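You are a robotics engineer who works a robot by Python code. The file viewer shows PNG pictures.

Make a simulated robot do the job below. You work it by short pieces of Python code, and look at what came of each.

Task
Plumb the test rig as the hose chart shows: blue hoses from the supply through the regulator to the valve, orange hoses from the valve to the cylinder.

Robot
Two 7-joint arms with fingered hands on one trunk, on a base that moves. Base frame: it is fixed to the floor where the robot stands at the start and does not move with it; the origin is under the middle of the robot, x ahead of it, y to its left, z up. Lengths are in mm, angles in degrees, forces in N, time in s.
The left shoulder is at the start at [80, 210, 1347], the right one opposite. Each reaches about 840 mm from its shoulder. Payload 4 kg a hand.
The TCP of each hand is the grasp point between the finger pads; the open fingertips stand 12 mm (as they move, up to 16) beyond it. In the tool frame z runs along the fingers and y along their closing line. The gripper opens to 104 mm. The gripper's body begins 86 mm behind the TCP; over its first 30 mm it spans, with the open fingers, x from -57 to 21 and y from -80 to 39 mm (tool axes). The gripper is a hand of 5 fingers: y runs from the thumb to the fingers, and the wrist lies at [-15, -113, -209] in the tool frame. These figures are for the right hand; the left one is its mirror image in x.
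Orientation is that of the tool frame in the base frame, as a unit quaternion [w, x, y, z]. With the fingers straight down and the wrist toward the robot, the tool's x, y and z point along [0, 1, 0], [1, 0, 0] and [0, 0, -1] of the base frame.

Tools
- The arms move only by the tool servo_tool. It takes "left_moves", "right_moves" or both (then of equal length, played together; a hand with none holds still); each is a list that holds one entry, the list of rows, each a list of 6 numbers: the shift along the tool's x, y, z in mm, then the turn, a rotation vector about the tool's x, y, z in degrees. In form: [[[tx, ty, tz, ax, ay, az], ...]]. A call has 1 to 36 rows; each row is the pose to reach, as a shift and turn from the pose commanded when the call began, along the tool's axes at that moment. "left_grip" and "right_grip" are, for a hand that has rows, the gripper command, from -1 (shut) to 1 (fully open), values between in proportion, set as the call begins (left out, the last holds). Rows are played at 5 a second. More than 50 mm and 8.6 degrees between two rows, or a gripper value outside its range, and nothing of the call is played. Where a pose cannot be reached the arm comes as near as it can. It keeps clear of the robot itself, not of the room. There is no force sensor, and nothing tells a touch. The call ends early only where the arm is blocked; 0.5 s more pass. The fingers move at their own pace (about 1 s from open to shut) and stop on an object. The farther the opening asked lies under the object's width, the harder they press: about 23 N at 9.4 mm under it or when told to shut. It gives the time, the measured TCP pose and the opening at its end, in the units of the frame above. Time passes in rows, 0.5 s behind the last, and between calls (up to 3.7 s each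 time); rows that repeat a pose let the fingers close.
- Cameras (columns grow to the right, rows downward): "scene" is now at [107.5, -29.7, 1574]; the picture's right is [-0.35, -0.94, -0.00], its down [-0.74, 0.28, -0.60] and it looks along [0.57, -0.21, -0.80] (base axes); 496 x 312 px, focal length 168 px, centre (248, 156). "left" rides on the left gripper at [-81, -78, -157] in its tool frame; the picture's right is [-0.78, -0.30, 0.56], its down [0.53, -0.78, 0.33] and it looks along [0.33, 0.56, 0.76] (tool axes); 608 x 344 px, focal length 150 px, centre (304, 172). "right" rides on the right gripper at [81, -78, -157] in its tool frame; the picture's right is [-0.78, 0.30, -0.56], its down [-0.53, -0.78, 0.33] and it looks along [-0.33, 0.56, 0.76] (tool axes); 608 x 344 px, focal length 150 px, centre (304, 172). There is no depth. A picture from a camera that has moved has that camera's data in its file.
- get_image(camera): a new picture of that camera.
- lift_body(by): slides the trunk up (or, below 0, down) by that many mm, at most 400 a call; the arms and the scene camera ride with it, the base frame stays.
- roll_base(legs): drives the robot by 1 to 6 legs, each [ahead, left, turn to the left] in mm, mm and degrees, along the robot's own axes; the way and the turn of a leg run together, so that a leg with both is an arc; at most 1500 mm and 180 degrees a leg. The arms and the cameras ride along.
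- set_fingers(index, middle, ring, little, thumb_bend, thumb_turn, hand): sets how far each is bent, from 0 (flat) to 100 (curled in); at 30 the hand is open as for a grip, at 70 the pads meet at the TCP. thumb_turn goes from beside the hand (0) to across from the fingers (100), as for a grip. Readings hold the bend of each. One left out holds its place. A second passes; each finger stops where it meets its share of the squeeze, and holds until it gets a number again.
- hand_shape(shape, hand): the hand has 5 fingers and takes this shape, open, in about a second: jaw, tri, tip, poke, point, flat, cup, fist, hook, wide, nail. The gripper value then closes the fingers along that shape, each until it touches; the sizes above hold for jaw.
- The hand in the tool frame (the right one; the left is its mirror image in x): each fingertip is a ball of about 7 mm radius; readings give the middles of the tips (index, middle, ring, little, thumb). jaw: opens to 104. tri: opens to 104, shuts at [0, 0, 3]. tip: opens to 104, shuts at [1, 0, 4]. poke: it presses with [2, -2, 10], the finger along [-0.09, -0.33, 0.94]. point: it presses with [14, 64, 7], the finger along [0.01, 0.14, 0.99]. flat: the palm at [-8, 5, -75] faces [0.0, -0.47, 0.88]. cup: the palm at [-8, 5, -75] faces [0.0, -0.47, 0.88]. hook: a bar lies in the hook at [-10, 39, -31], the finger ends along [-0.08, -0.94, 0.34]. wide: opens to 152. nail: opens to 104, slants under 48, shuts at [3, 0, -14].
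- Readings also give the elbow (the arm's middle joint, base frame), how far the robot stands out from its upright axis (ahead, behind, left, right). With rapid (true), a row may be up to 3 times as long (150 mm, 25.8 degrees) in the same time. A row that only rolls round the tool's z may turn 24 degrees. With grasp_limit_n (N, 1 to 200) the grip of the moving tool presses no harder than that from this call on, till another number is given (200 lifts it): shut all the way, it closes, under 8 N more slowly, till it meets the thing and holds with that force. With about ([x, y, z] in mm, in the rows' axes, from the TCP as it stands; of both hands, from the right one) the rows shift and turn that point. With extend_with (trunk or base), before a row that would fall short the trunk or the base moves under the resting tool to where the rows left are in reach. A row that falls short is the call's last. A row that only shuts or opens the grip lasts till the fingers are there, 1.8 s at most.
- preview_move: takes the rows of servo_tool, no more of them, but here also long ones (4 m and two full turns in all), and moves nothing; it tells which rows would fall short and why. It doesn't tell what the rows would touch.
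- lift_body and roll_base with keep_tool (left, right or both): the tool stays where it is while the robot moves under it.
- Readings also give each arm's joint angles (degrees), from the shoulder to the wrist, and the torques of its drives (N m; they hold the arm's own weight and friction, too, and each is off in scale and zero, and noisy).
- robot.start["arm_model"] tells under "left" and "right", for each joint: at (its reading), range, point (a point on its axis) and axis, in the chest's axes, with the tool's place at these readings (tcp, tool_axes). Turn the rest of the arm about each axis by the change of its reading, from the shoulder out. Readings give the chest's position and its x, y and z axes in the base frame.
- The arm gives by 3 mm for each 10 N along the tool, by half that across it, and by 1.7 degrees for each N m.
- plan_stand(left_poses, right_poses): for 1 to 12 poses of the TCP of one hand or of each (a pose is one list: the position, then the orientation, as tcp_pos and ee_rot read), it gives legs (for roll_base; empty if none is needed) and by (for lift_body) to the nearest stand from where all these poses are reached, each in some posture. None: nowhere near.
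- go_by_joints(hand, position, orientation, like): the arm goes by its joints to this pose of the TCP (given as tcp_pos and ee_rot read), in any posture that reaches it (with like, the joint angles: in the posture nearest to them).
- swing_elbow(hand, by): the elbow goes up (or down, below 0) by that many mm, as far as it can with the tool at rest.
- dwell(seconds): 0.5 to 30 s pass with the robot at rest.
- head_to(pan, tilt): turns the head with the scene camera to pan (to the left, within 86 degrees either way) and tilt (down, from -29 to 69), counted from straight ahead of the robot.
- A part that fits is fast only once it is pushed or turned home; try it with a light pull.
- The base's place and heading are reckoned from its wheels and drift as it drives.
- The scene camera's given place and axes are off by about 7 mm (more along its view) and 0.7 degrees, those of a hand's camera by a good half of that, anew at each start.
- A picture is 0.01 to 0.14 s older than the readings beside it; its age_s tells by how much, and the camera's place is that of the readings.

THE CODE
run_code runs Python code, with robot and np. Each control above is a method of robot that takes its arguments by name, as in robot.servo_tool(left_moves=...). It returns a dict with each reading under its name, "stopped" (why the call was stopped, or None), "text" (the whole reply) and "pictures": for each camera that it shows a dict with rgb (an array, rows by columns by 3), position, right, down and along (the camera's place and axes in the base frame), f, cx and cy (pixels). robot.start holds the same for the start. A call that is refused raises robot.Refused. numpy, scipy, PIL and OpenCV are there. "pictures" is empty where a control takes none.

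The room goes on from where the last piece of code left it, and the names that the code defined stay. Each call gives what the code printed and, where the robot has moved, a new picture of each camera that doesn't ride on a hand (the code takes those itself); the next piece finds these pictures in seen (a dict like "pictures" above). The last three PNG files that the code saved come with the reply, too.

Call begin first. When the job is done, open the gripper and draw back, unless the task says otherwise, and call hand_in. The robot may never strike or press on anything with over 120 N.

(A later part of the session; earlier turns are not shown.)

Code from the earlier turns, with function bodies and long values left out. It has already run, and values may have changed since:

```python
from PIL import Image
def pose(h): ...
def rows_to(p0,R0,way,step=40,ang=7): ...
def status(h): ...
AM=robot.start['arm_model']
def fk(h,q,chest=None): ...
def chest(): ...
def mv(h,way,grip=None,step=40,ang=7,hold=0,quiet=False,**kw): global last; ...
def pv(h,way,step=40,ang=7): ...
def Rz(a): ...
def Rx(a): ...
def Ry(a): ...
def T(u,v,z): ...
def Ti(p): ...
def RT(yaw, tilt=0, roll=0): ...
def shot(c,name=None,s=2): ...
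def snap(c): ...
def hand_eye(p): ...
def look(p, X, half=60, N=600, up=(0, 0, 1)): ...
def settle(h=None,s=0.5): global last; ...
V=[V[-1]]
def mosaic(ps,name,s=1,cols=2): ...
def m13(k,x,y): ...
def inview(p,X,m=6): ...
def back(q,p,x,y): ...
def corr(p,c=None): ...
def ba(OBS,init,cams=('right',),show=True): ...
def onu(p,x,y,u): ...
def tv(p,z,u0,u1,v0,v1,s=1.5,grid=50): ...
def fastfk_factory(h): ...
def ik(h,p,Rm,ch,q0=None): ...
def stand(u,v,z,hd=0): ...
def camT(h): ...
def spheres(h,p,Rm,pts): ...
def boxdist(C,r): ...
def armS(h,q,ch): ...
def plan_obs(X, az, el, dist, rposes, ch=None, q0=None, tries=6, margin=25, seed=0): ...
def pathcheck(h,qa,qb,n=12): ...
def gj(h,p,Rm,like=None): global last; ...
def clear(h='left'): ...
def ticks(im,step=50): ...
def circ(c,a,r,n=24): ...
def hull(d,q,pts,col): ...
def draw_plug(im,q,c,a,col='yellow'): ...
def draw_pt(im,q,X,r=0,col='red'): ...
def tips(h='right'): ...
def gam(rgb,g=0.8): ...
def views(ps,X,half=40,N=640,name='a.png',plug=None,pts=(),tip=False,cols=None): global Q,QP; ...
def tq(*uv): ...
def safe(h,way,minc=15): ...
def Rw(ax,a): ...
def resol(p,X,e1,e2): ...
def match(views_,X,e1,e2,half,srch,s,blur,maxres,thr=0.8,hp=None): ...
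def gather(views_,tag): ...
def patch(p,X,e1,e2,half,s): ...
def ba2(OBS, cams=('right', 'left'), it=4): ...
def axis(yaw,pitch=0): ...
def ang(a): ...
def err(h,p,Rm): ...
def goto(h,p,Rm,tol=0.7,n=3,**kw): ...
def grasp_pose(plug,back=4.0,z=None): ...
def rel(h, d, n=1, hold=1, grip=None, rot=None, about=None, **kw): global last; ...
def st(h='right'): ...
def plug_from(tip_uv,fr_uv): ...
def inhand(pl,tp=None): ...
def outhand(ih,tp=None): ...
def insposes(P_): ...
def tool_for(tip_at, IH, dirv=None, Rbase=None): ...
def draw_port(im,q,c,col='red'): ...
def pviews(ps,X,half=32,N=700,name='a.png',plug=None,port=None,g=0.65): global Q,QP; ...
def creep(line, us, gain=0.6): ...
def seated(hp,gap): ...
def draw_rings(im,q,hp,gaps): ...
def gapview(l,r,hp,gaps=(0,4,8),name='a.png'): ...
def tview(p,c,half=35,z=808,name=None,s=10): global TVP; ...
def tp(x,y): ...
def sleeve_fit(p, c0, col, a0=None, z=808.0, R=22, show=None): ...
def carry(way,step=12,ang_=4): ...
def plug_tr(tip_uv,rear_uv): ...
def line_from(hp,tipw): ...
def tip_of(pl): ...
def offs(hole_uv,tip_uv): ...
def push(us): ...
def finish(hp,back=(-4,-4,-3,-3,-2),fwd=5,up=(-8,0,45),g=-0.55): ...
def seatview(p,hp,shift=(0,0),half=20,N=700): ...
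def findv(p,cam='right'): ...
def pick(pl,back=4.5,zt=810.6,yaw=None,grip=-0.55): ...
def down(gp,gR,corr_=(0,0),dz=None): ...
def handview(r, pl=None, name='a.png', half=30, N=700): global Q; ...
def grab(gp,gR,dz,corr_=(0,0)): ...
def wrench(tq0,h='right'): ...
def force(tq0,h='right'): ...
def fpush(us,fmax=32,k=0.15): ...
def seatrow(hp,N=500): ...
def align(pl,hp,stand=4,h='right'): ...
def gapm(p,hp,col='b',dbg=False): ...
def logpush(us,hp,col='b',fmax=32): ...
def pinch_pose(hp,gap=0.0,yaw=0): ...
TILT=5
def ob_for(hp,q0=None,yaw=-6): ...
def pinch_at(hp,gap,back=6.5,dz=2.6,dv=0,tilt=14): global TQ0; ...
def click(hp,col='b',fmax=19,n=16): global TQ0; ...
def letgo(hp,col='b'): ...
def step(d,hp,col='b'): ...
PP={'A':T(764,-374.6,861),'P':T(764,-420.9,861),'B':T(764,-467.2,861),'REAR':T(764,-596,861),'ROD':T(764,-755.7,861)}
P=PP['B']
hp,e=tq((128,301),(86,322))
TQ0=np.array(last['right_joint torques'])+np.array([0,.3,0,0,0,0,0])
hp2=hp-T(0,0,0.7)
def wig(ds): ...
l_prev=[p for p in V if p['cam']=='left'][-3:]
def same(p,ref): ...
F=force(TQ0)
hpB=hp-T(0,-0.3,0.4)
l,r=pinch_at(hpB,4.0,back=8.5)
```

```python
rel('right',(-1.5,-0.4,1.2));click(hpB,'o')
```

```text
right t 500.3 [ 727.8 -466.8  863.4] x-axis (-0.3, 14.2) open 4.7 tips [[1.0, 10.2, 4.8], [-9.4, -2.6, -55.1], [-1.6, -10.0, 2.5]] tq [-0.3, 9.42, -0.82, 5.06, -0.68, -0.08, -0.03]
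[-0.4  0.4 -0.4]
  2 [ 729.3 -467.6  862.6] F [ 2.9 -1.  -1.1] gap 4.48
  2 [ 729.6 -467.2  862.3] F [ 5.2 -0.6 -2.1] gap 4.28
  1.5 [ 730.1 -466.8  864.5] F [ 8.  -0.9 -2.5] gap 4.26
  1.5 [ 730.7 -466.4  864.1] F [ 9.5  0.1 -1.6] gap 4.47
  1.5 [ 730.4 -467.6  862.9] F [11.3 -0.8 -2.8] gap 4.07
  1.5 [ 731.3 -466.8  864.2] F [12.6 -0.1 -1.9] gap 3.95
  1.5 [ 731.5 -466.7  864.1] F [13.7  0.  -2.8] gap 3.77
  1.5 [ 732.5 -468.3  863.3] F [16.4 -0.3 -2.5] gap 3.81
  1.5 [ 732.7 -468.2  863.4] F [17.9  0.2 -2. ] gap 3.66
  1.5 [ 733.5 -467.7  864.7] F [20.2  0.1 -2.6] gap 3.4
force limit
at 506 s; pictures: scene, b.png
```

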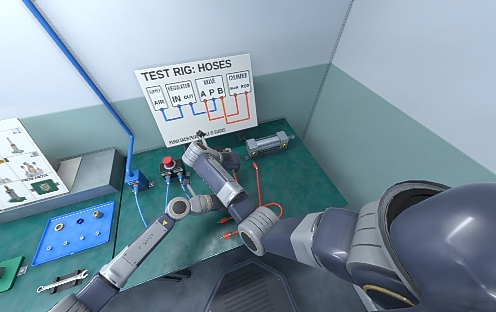

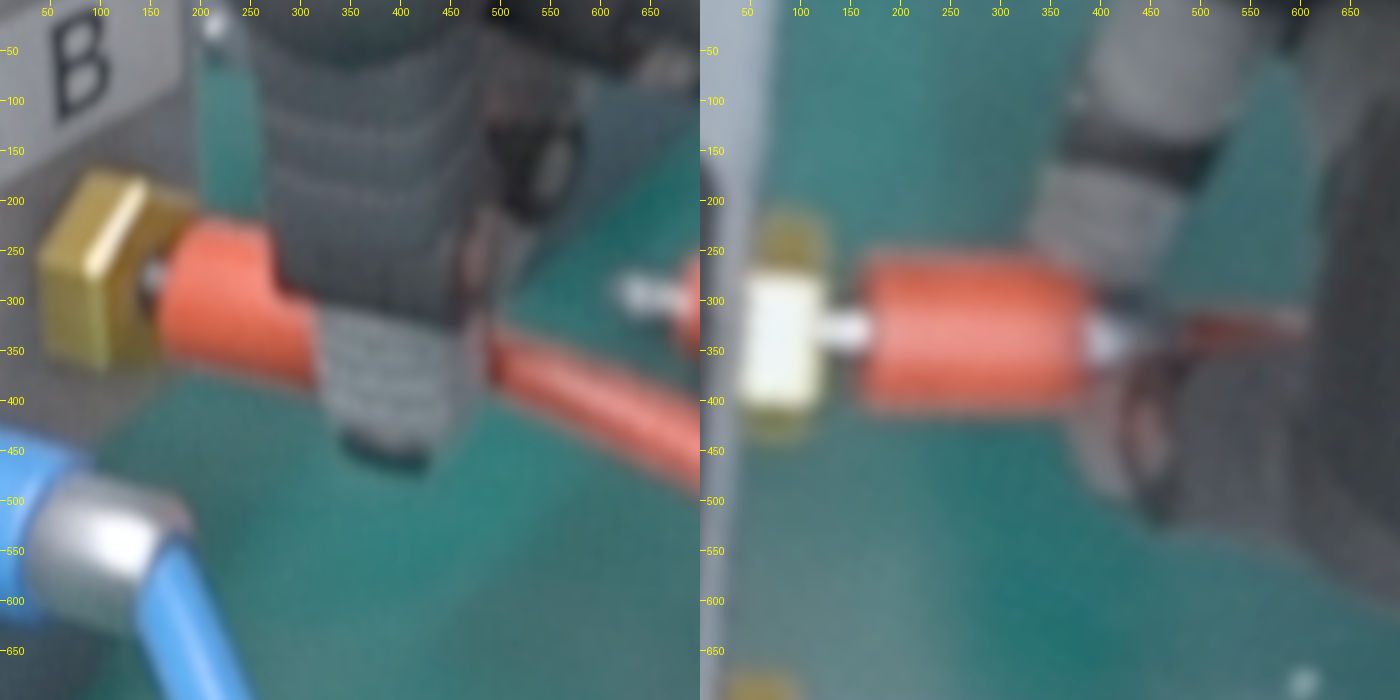

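```python
for i in range(5):
    F,g=step((0,1.2,0),hpB,'o')
    if g<0.8 or F[1]>5: break
l=shot('left');r=shot('right');pviews([l,r],hpB-T(24,0,0),36)
```

```text
(0, 1.2, 0) [ 733.8 -467.4  864.7] F [20.9  2.1 -1.7] gap 3.37
  (0, 1.2, 0) [ 733.5 -466.3  865.1] F [21.3  2.8 -2.2] gap 3.12
  (0, 1.2, 0) [ 734.  -466.   864.5] F [19.6  3.7 -2.1] gap 3.02
  (0, 1.2, 0) [ 737.5 -464.9  866.3] F [14.5  4.1 -2. ] gap -0.81
at 508 s; pictures: scene, a.png
```

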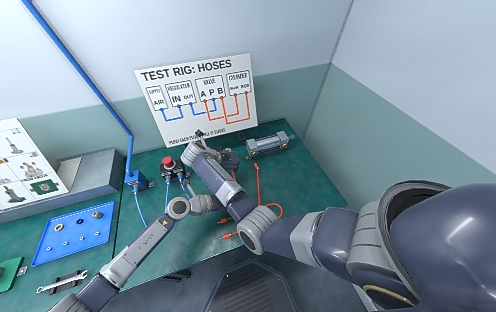

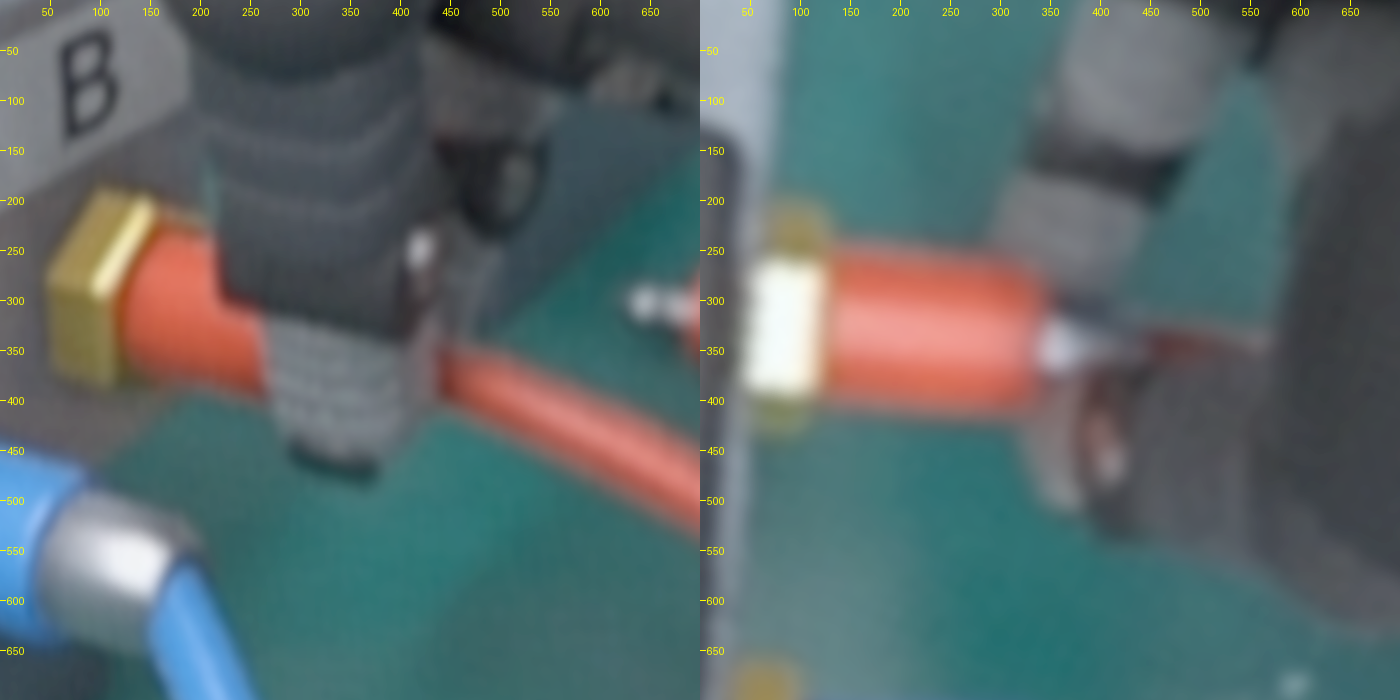

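```python
step((0,-2,0.5),hpB,'o');letgo(hpB,'o')
```

```text
(0, -2, 0.5) [ 737.4 -464.9  866.5] F [13.6  2.8 -1.4] gap -0.84
  -3.6955537396092164 [ 736.4 -465.   866.5] F [ 6.8  1.9 -0.8] gap -0.54
  -3.6955537396092164 [ 736.  -465.3  866. ] F [-0.6  2.5  1.1] gap -0.35
  -3.6955537396092164 [ 734.8 -465.5  866.5] F [-6.1  1.7  1.9] gap -0.21
  6.096448244005285 [ 736.5 -464.9  865.9] F [ 3.7  0.1 -0.2] gap -0.59
gap released -0.58
gap 0.19
at 513 s; pictures: scene, a.png
```

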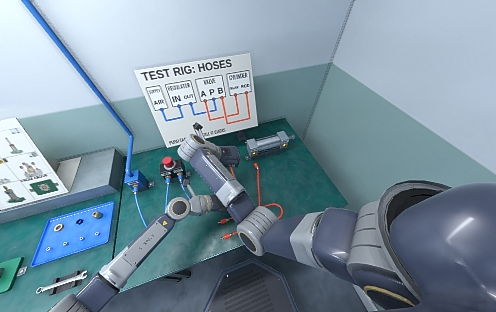

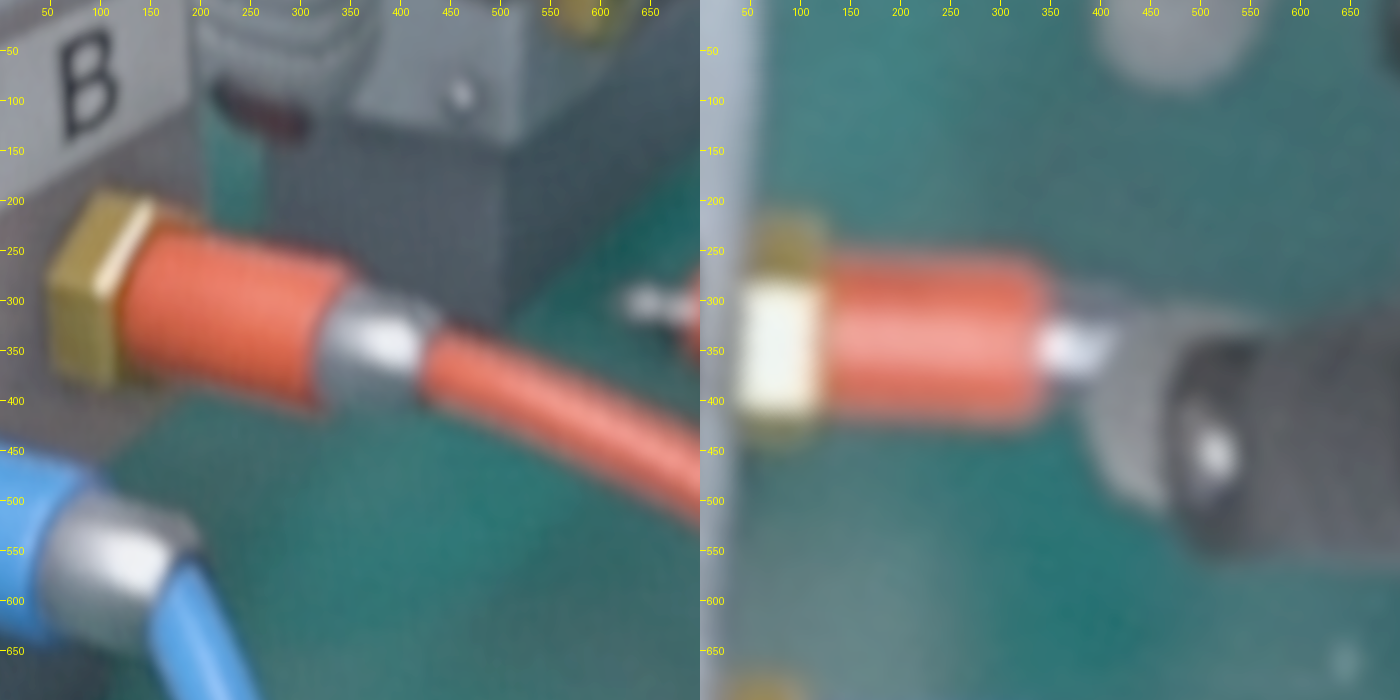

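```python
rel('right',(-20,0,25),n=2)
pl_,Rl=pose('left')
way=[(pl_+T(0,85,6),Rl),(T(581,-248,1004),Rl)]
if safe('left',way): mv('left',way,step=30,quiet=True)
last=robot.hand_shape(shape='tri',hand='right')
mv('right',[(T(712,-585,885),RT(3,TILT))],grip=-0.55,step=30,quiet=True);settle();st();status('right')
r=shot('right');tv(corr(r),808,600,820,-800,-450,3).save('b.png')
for p_,R_ in [(T(728,-587,808),RT(4,TILT)),(T(712,-756,865),RT(-6,5)),(T(745,-756,865),RT(-6,5)),(T(738,-756,863),RT(0,14))]:
    q,e,_=ik('right',p_,R_,chest());print(q,e)
print(AM['right']['range'])
```

```text
safe? [22.3 48.7  0. ] rows 8 q [  85.4   51.3 -100.9   97.1  -65.3   68.2  -80.3]
right t 519.3 [ 714.2 -584.4  885.3] x-axis (3.0, 5.0) open 22.1 tips [[9.6, 18.2, 4.0], [-8.7, 18.3, 4.2], [-0.1, -19.1, 2.9]] tq [0.1, 8.86, -0.95, 5.06, -0.79, 0.16, 0.06]
right t 519.3 tcp [ 788.6 -479.3  885.3] open 22.1 J [-27.2  31.9  19.9  73.6 -48.6 -99.7  88.5] elb [456.3, -448.6, 1003.4] stop None
[-14.4  30.7   1.9  58.5 -38.1 -90.9 100.9] 0.005488111070040321
[  2.7  31.7   9.2  68.3 -41.2 -90.8  83.3] 0.00437936980285538
[  4.3  38.    6.6  58.5 -40.6 -88.9  86.4] 0.005012847733377626
[  1.8  28.   11.2  71.8 -39.1 -79.3  82.9] 0.004658667251801793
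[[-107.0, 107.0], [-66.0, 124.0], [-147.0, 147.0], [2.0, 147.0], [-164.0, 164.0], [-115.0, 115.0], [-172.0, 172.0]]
at 519 s; pictures: scene, b.png
```

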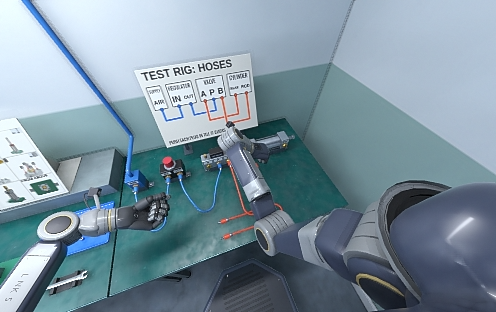

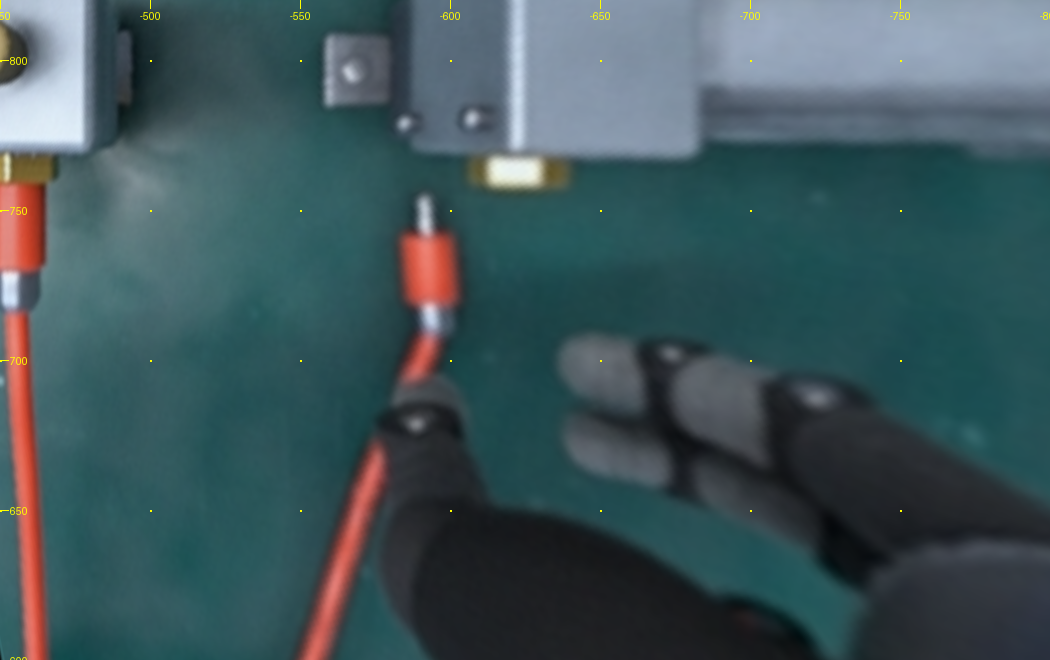

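```python
pl=sleeve_fit(r,T(730,-593,808),'o',4)
o=ob_for(PP['ROD'],q0=np.array([47,32,-100,85,-87,37,-68.]))
handview(r,pl,half=70);print(Ti(chest()[0]))
```

```text
plug [ 730.7 -593.   808. ] yaw 4.6
cost 17.7 q [ -35.1   48.4  -53.1   25.   -43.3   36.6 -109.5] tcp [ 586.4 -747.1  919.4] cam [ 681.  -577.7  935.1] D 203 uv [399.6  73.1] clear 18.0 26.0 89.0 ztool [ -7.8 -93.   35.9]
[ 184.7 -371.2 1267.7]
at 519 s; pictures: a.png
```

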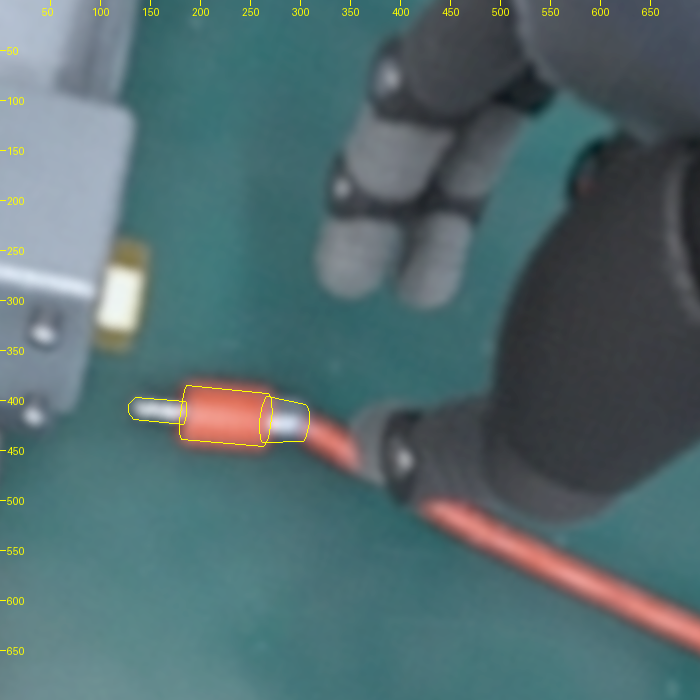

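```python
print(last['text'][-1500:])
ch=chest()
for dv in (-90,-130):
    c2=(ch[0]+T(0,dv,0),ch[1]);hp_=PP['ROD']
    plan_obs(hp_-T(20,0,0),57,30,200,[(hp_-T(14,0,-4),RT(-6,5)),(hp_-T(50,0,-4),RT(-6,10))],ch=c2,q0=np.array([47,32,-100,85,-87,37,-68.]),tries=2,margin=20)
    for p_,R_ in [(T(712,-756,865),RT(-6,5)),(T(745,-756,865),RT(-6,5)),(T(738,-756,863),RT(0,14))]:
        q,e,_=ik('right',p_,R_,c2);print(q,e)
```

```text
clock: 519.3
left_tcp_pos: [613.2, -163.3, 1004.6]
left_ee_rot: [-0.083, 0.106, -0.621, 0.772]
left_opening: 96.2
left_shape: fist
left_bend: [100.0, 100.0, 100.0, 100.0, 86.0, 84.0]
left_fingertips: [[-5.6, -5.4, -59.0], [9.0, -6.5, -57.7], [25.2, -8.2, -61.9], [37.3, -10.5, -67.3], [-19.7, 18.5, -20.0]]
left_joint angles: [85.1, 51.2, -100.6, 96.7, -65.3, 68.4, -80.4]
left_joint torques: [0.47, 8.34, 3.11, 3.33, 1.13, -0.06, 0.04]
left_elbow: [245.3, 113.0, 1082.9]
right_tcp_pos: [788.6, -479.3, 885.3]
right_ee_rot: [-0.004, 0.994, 0.096, 0.043]
right_opening: 22.1
right_shape: tri
right_bend: [61.0, 61.0, 95.0, 96.0, 62.0, 100.0]
right_fingertips: [[9.6, 18.2, 4.0], [-8.7, 18.3, 4.2], [-24.9, -6.6, -55.7], [-36.3, -7.5, -62.3], [-0.1, -19.1, 2.9]]
right_joint angles: [-27.2, 31.9, 19.9, 73.6, -48.6, -99.7, 88.5]
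right_joint torques: [0.1, 8.86, -0.95, 5.06, -0.79, 0.16, 0.06]
right_elbow: [456.3, -448.6, 1003.4]
trunk travel left (down, up): [-642.0, 198.0]
robot x, y, heading: [232.4, -344.9, 8.3]
stands out: [551.0, 270.0, 521.0, 296.0]
chest position: [234.6, -341.9, 1267.7]
chest axes: [[0.9893, 0.1459, -0.0022], [-0.1459, 0.9893, -0.0009], [0.002, 0.0012, 1.0]]
head pan, tilt: [-20.1, 52.0]
cost 11.19 q [ -9.   38.7 -68.7  52.8 -60.1  31.4 -93.4] tcp [ 585.9 -751.3  917.9] cam [ 674.1 -579.4  941.4] D 206 uv [398.7  75.4] clear 19.0 28.0 122.0 ztool [ -4.8 -94.5  32.2]
[ -7.6  31.    6.3  69.2 -41.  -98.8  93.3] 0.00457751436182977
[ -5.9  37.4   4.7  59.4 -40.3 -96.3  95.5] 0.005150060597818904
[ -7.9  27.1   6.7  72.9 -40.4 -87.7  93.9] 0.004894089063389582
cost 8.07 q [  1.3  35.7 -74.3  61.  -66.9  30.3 -87.7] tcp [ 586.2 -757.7  917.4] cam [ 667.8 -582.8  943.1] D 206 uv [398.6  76.2] clear 19.0 28.0 128.0 ztool [ -1.3 -95.   31.1]
[ -12.    31.8    5.1   67.9  -40.5 -101.9   98. ] 0.004744385508775879
[-10.2  38.2   3.7  58.1 -39.7 -99.1 100. ] 0.005348554452316394
[-12.1  27.9   4.8  71.7 -40.7 -91.1  98.9] 0.005038311493540283
at 519 s; pictures: none, as the robot has not moved
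```

```python
gp,gR=pick(pl,back=3.5);r=shot('right')
pl2=sleeve_fit(r,pl[0],'o',4.6) if False else pl
handview(r,pl);print(inhand(pl));st()
```

```text
(array([-0.6,  0.5,  7.5]), array([ 0. , -0.4,  0. ])) [ 0.8  9.  -0.8  5.1 -0.8  0.2  0.1]
   (array([0.8, 0.3, 6. ]), array([ 0. , -0.4,  0. ])) [-0.5  8.5 -0.8  5.3 -0.8  0.2  0.1]
(array([1.9, 0.2, 8.8]), array([1. , 0. , 0.1]))
right t 522.8 [ 728.  -593.   816.6] x-axis (4.6, 5.4) open 23.2 tips [[9.6, 18.2, 4.0], [-8.7, 18.3, 4.2], [-0.3, -20.0, 3.4]] tq [-0.54, 8.53, -0.81, 5.26, -0.76, 0.16, 0.06]
at 523 s; pictures: scene, a.png
```

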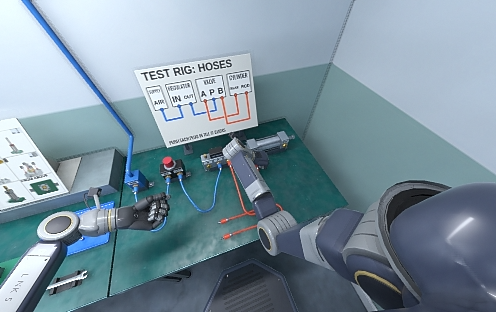

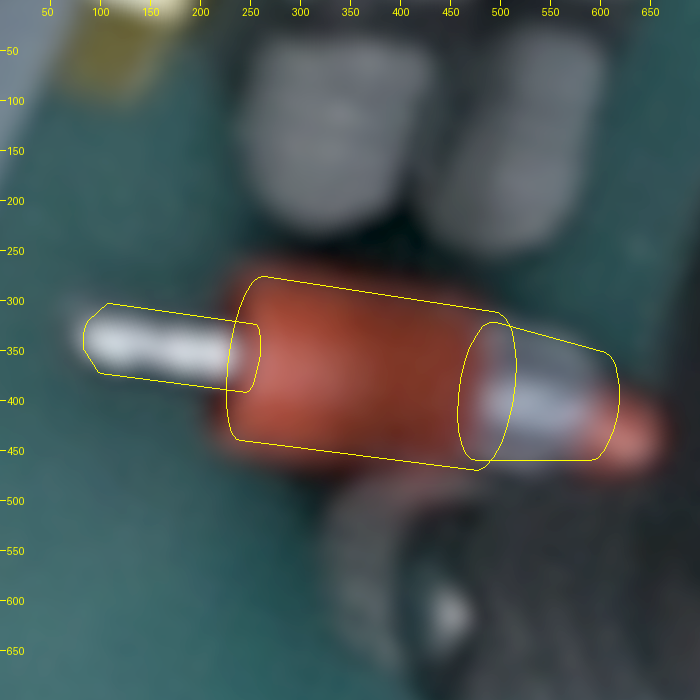

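```python
r=grab(gp,gR,7.8,(-0.8,0))
```

```text
[-0.8 -0.2  3.4] [-0.3  8.4 -0.7  5.5 -0.8  0.1  0. ]
   [-1.2 -0.2  1.8] [ 0.3  6.7 -0.5  3.4  0.   0.2  0. ]
right t 525.0 [ 726.1 -591.8  810.8] x-axis (4.6, 5.5) open 8.8 tips [[8.6, 11.7, 3.6], [-9.1, 11.4, 2.0], [-0.2, -11.7, 3.4]] tq [-0.89, 6.84, -0.35, 3.91, 0.05, 0.05, -0.03]
right t 526.2 [ 725.3 -593.3  823.3] x-axis (4.5, 5.3) open 7.2 tips [[9.6, 12.2, 4.6], [-9.5, 11.1, 4.1], [-1.1, -11.7, 3.5]] tq [0.16, 9.03, -0.87, 5.28, -0.83, 0.09, 0.03]
right t 528.2 [ 725.2 -593.3  823.3] x-axis (4.5, 5.3) open 7.4 tips [[6.6, 12.9, 3.6], [-10.5, 11.5, 3.8], [0.0, -11.1, 3.2]] tq [-0.01, 8.79, -0.8, 5.33, -0.83, 0.06, 0.01]
at 528 s; pictures: scene, a.png
```

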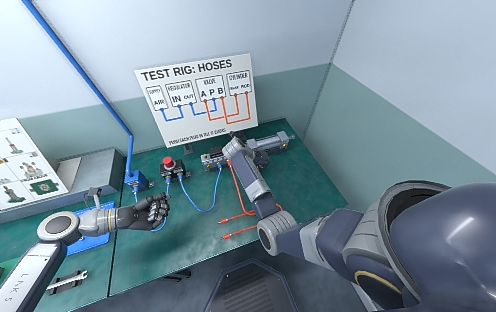

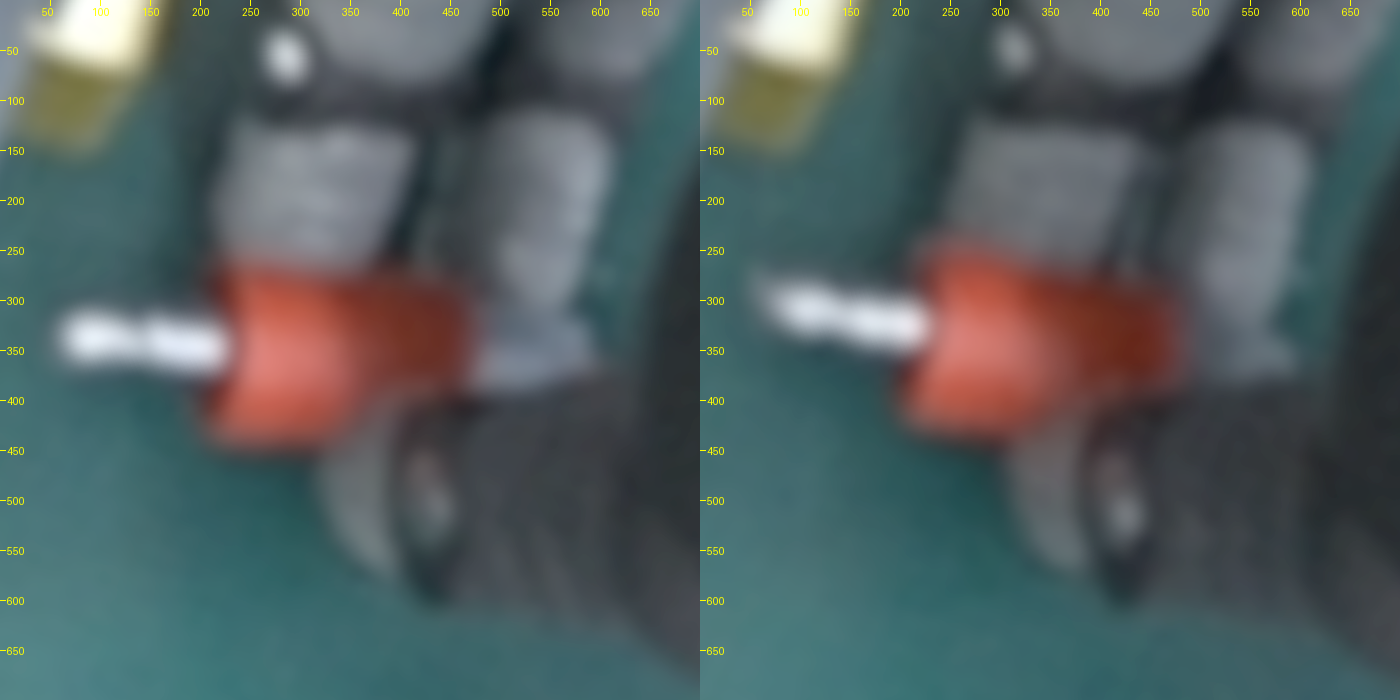

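```python
ok=carry([(T(702,-615,845),RT(2,TILT)),(T(700,-656,866),RT(-2,TILT))])
im0=handview(shot('right'))
if ok:
    last=robot.roll_base(legs=[[0,-100,0]]);print(last['stopped']);settle();st();print(Ti(chest()[0]),last['robot x, y, heading'])
r=shot('right');mosaic([im0,handview(r)],'a.png')
tv(corr(r),861,640,820,-860,-560,3.5).save('b.png')
```

```text
right t 529.4 [ 704.1 -616.   844.3] x-axis (2.2, 4.8) open 6.9 tips [[6.2, 12.0, 3.2], [-8.3, 12.0, 4.0], [-1.0, -11.1, 2.9]] tq [0.47, 8.26, -0.81, 4.98, -0.81, 0.19, 0.01]
right t 530.7 [ 699.8 -654.7  865.8] x-axis (-2.2, 4.6) open 7.2 tips [[6.2, 12.0, 3.2], [-7.9, 11.9, 2.8], [-1.0, -11.1, 2.9]] tq [-0.38, 8.39, -1.01, 5.35, -0.9, 0.11, 0.02]
None
right t 533.0 [ 699.1 -753.   864.5] x-axis (-2.1, 4.8) open 7.1 tips [[6.2, 12.0, 3.2], [-7.9, 11.9, 2.8], [-1.0, -11.1, 2.9]] tq [0.08, 8.18, -0.76, 5.15, -0.78, 0.2, 0.03]
[ 184.9 -468.4 1267. ] [247.5, -440.6, 8.1]
at 533 s; pictures: scene, a.png, b.png
```

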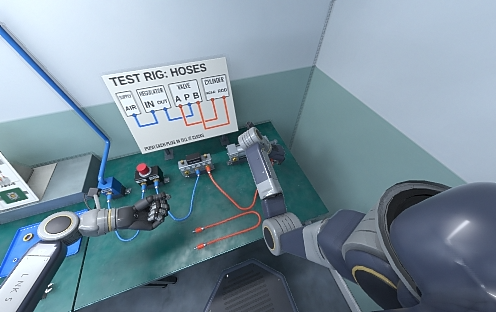

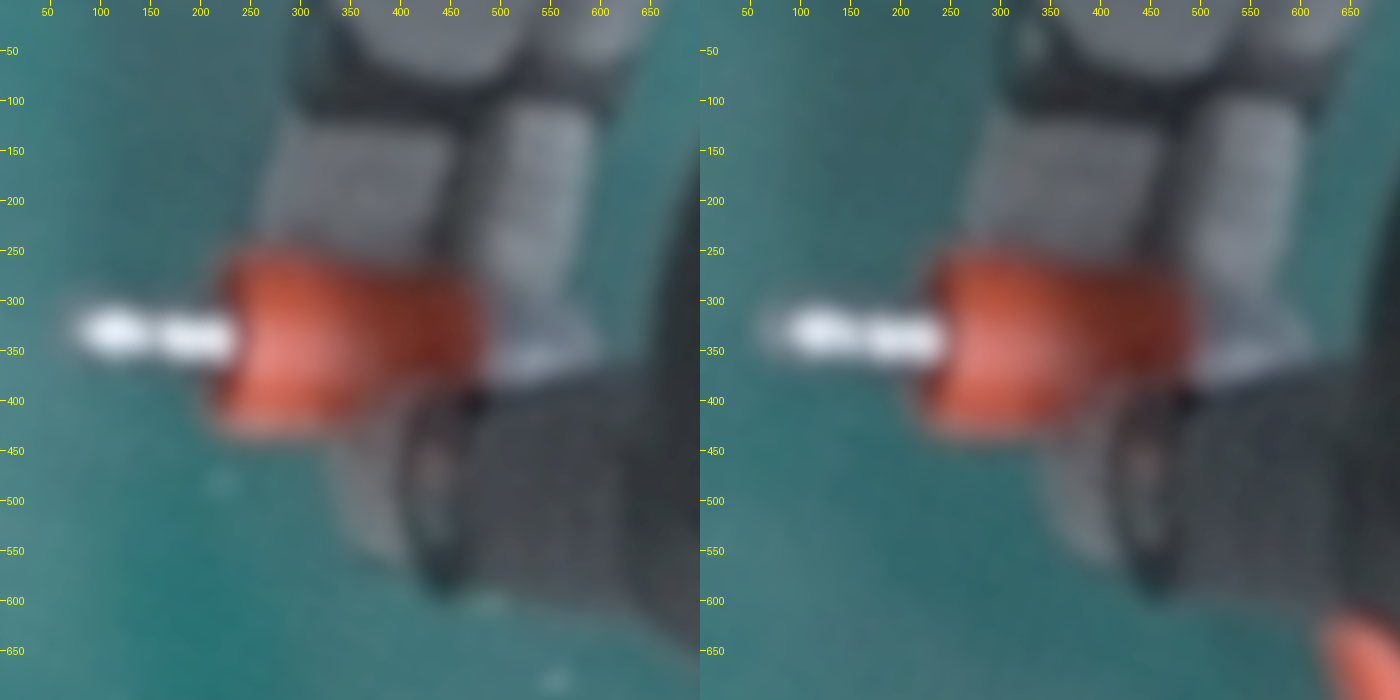

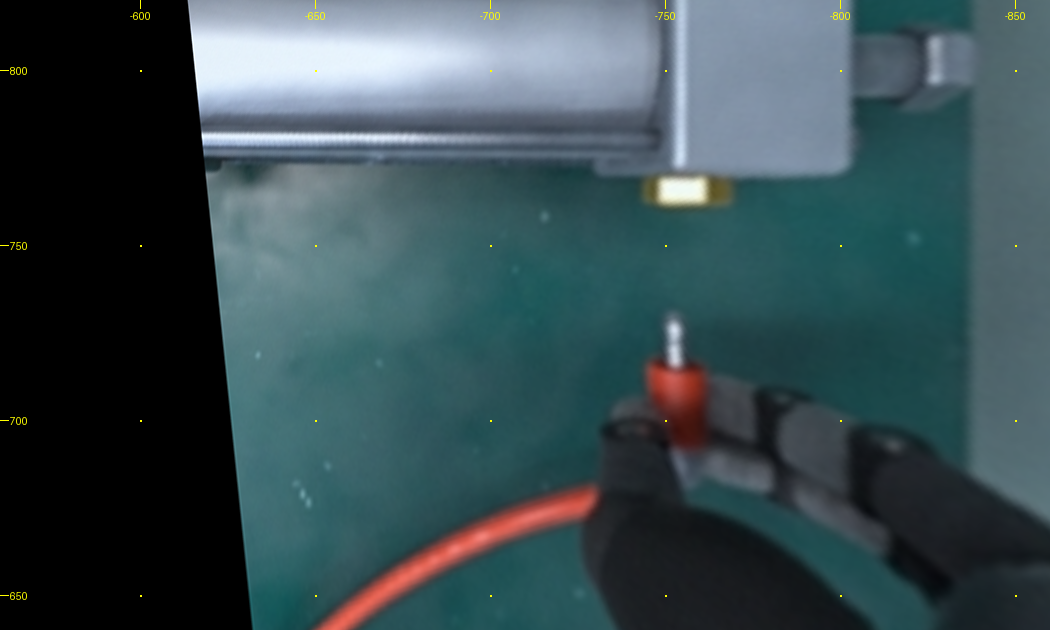

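```python
s=shot('scene');tv(corr(s),808,420,860,-880,-200,1.7).save('b.png')
o=ob_for(PP['ROD'],q0=np.array([47,32,-100,85,-87,37,-68.]))
pl_,Rl=pose('left')
way=[(o[0]+T(0,220,25),o[1]),(o[0]+T(0,100,8),o[1]),(o[0]+T(0,15,2),o[1])]
print(safe('left',way))
Image.fromarray(r['rgb']).resize((1216,688),Image.LANCZOS).save('c.png')
```

```text
cost 10.73 q [ -6.9  38.  -69.7  54.7 -61.6  31.2 -92.2] tcp [ 585.9 -752.2  917.8] cam [ 673.1 -579.8  941.5] D 206 uv [398.6  75.5] clear 19.0 28.0 123.0 ztool [ -4.3 -94.6  32.2]
safe? [20.8 23.6  0. ] rows 12 q [ -2.1  37.9 -73.8  57.8 -61.2  31.2 -91.5]
True
at 533 s; pictures: b.png, c.png
```

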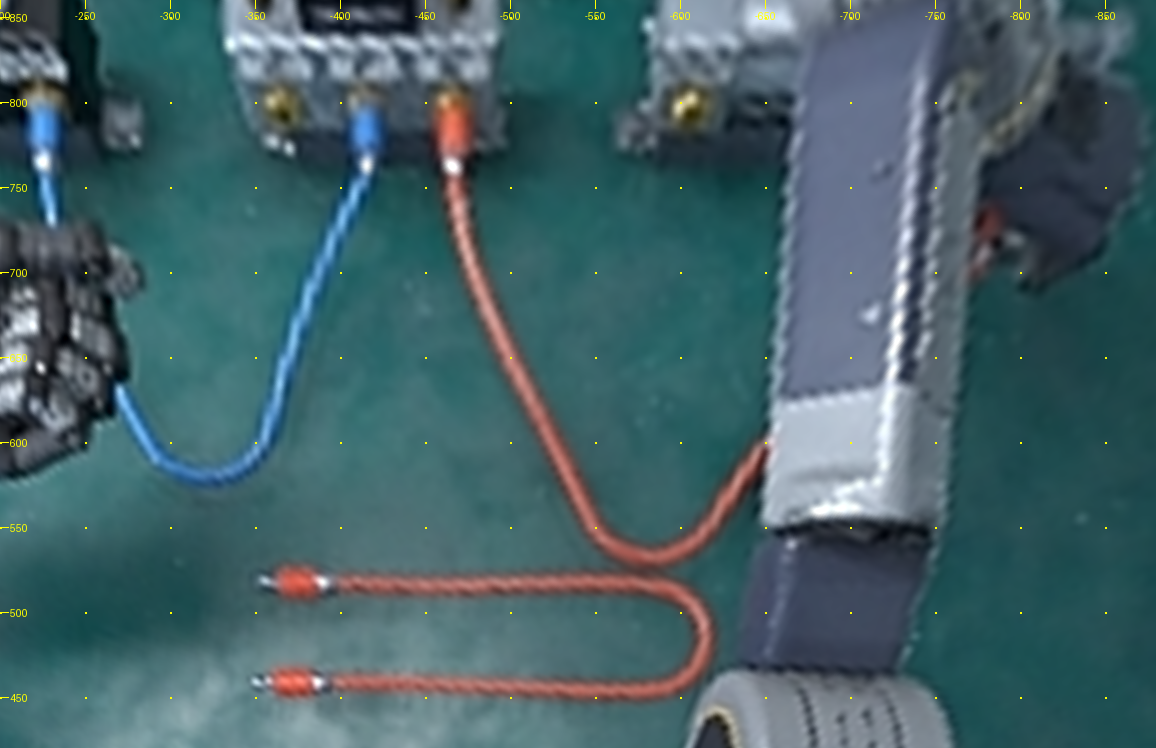

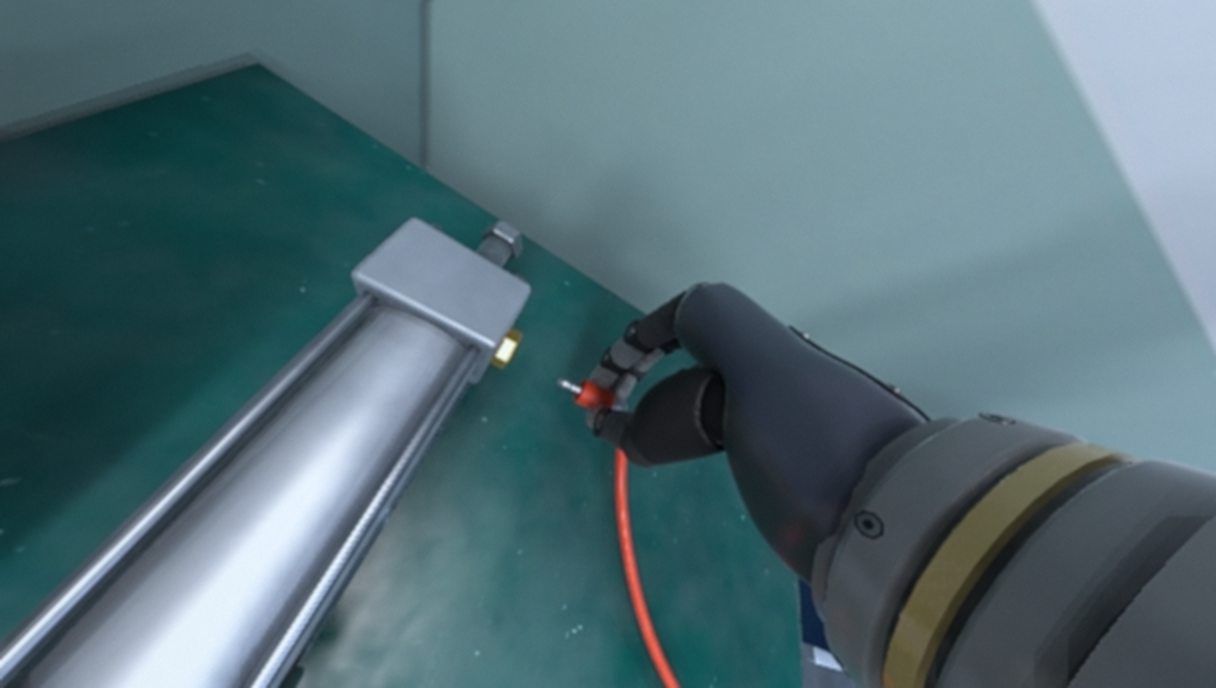

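```python
mv('left',way,step=35,quiet=True);settle();status('left');st();clear()
l=shot('left');r=shot('right');P=PP['ROD']
pviews([l,r],P-T(38,0,0),50,port=P)
```

```text
left t 536.6 tcp [ 682.5 -647.6  920.9] open 96.2 J [ -0.7  37.5 -74.2  59.5 -63.1  31.2 -90. ] elb [469.0, -175.1, 1026.7] stop None
right t 536.6 [ 699.1 -753.9  864.6] x-axis (-2.2, 4.8) open 7.0 tips [[6.3, 11.7, 3.6], [-9.6, 9.9, 3.4], [-0.7, -11.2, 3.1]] tq [0.12, 8.23, -0.79, 5.22, -0.8, 0.2, 0.0]
[(23, 24)]
at 537 s; pictures: scene, a.png
```

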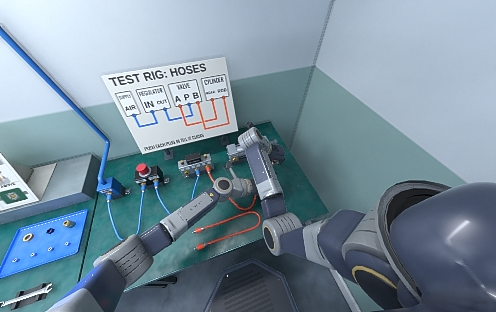

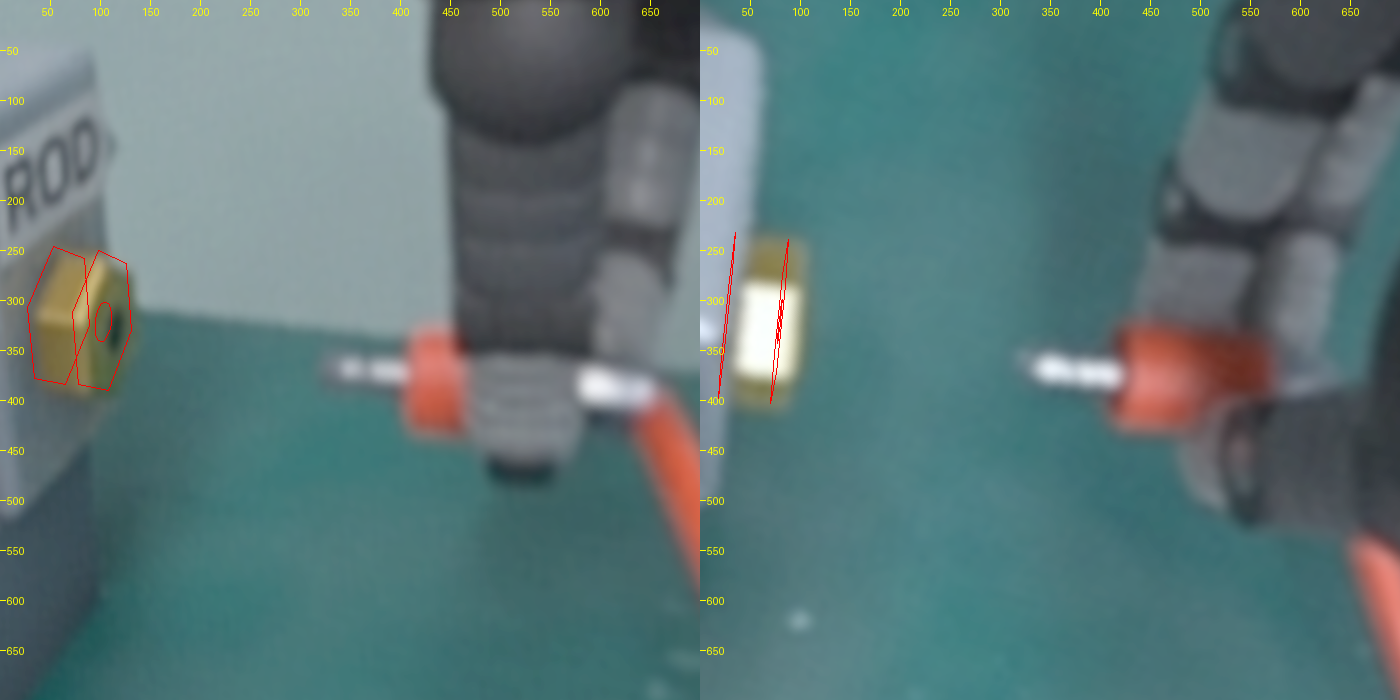

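```python
hp,e=tq((115,327),(96,324));print(Ti(hp),e)
pl=plug_tr([(323,370),(318,365)],[(648,403),(640,393)])
print(inhand(pl))
f,e=tq((415,380),(418,376));print(Ti(f),e)
```

```text
[ 762.  -755.7  860.5] [0.2, 0.2]
tip [ 729.8 -754.3  857.9] [0.2, 0.2] rear [ 682.4 -753.   860.5] [1.5, 1.5] len 47.5 ang (-1.6, -3.1)
(array([ 4.8, -0.5,  5.7]), array([ 1. , -0. ,  0.1]))
[ 715.6 -753.5  858.8] [0.4, 0.4]
at 537 s; pictures: none, as the robot has not moved
```

```python
align(pl,hp,11);st()
l=shot('left');r=shot('right')
pviews([l,r],hp-T(28,0,0),38,port=hp,plug=(hp-T(11+25.5,0,0),axis(0)))
```

```text
rot [-0.  -3.1  1.6] off [32.2 -1.4  2.6]
right t 538.4 [ 720.  -755.8  864.7] x-axis (-0.4, 8.0) open 7.0 tips [[6.3, 11.7, 3.6], [-9.6, 9.9, 3.4], [-0.7, -11.2, 3.1]] tq [0.16, 8.5, -0.82, 5.4, -0.82, 0.27, 0.02]
at 538 s; pictures: scene, a.png
```

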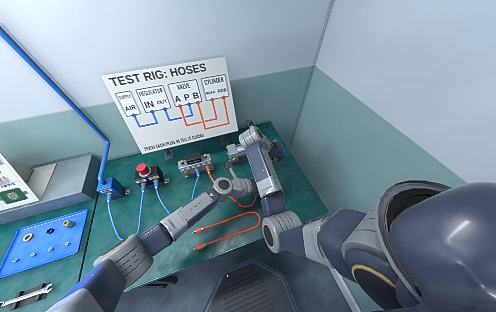

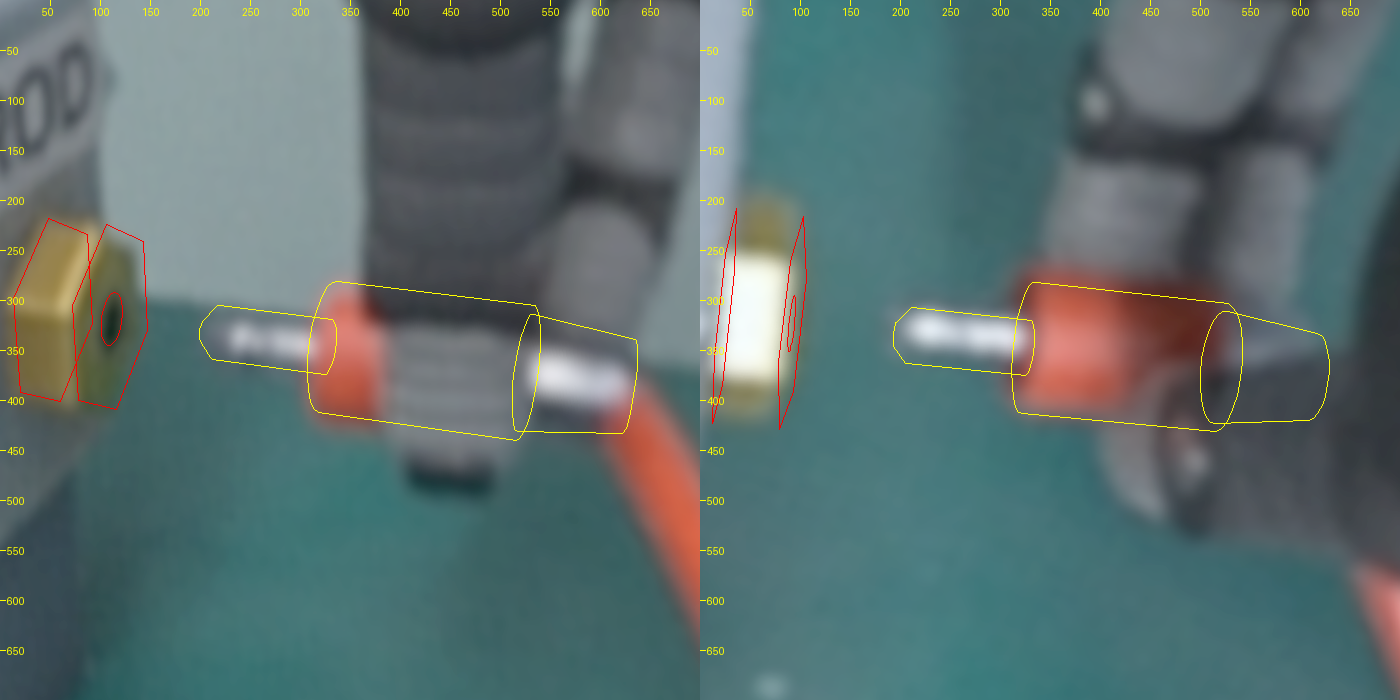

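```python
rel('right',(8,0,0.6),n=3);settle();st()
l=shot('left');r=shot('right')
pviews([l,r],hp-T(12,0,0),22,port=hp,plug=(hp-T(3+25.5,0,0),axis(0)))
```

```text
right t 539.8 [ 726.3 -757.4  866.7] x-axis (-0.4, 8.0) open 7.0 tips [[6.3, 11.7, 3.6], [-9.6, 9.9, 3.4], [-0.7, -11.2, 3.1]] tq [0.07, 8.4, -0.87, 5.32, -0.82, 0.27, 0.02]
at 540 s; pictures: scene, a.png
```

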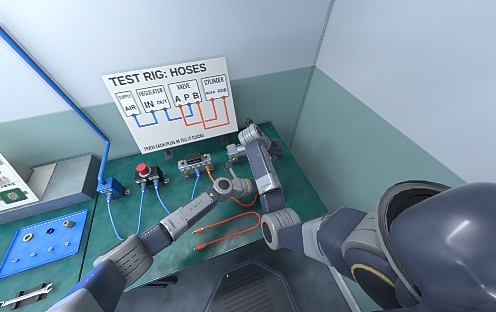

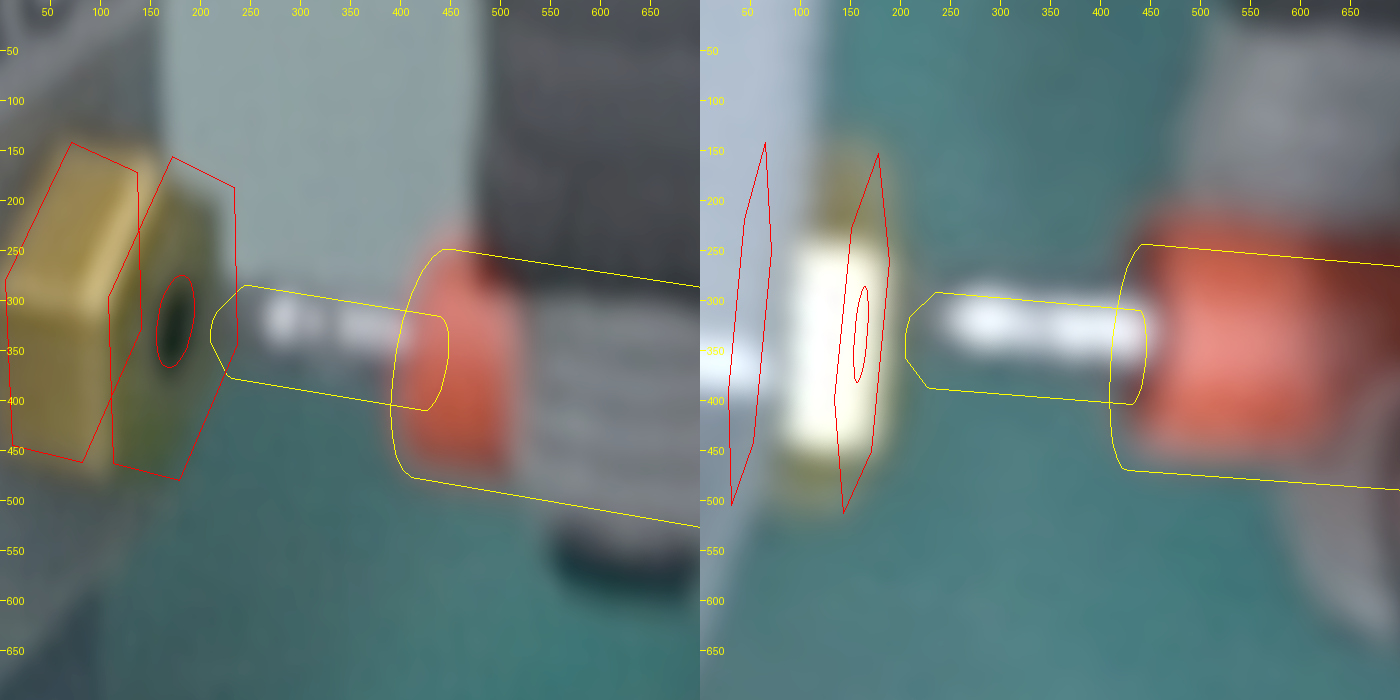

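```python
push([(0.5,0.5,-1.0)])
TQ0=np.array(last['right_joint torques'])+np.array([0,.3,0,0,0,0,0])
fpush([3,2.5,2.5],fmax=5)
l=shot('left');r=shot('right')
pviews([l,r],hp-T(16,0,0),28,port=hp,plug=(hp-T(-4+25.5,0,0),axis(0)))
```

```text
[ 728.8 -756.1  864.6] 7.0 [-0.5  8.5 -0.8  5.1 -0.8  0.3  0.1]
  3 [ 730.5 -756.1  862.9] 7.0 F [-0.4  0.   0.5]
  2.5 [ 733.4 -756.5  865.3] 7.0 F [1.5 3.2 1.1]
  2.5 [ 735.9 -756.4  865.1] 6.6 F [3.9 2.  0.1]
at 543 s; pictures: scene, a.png
```

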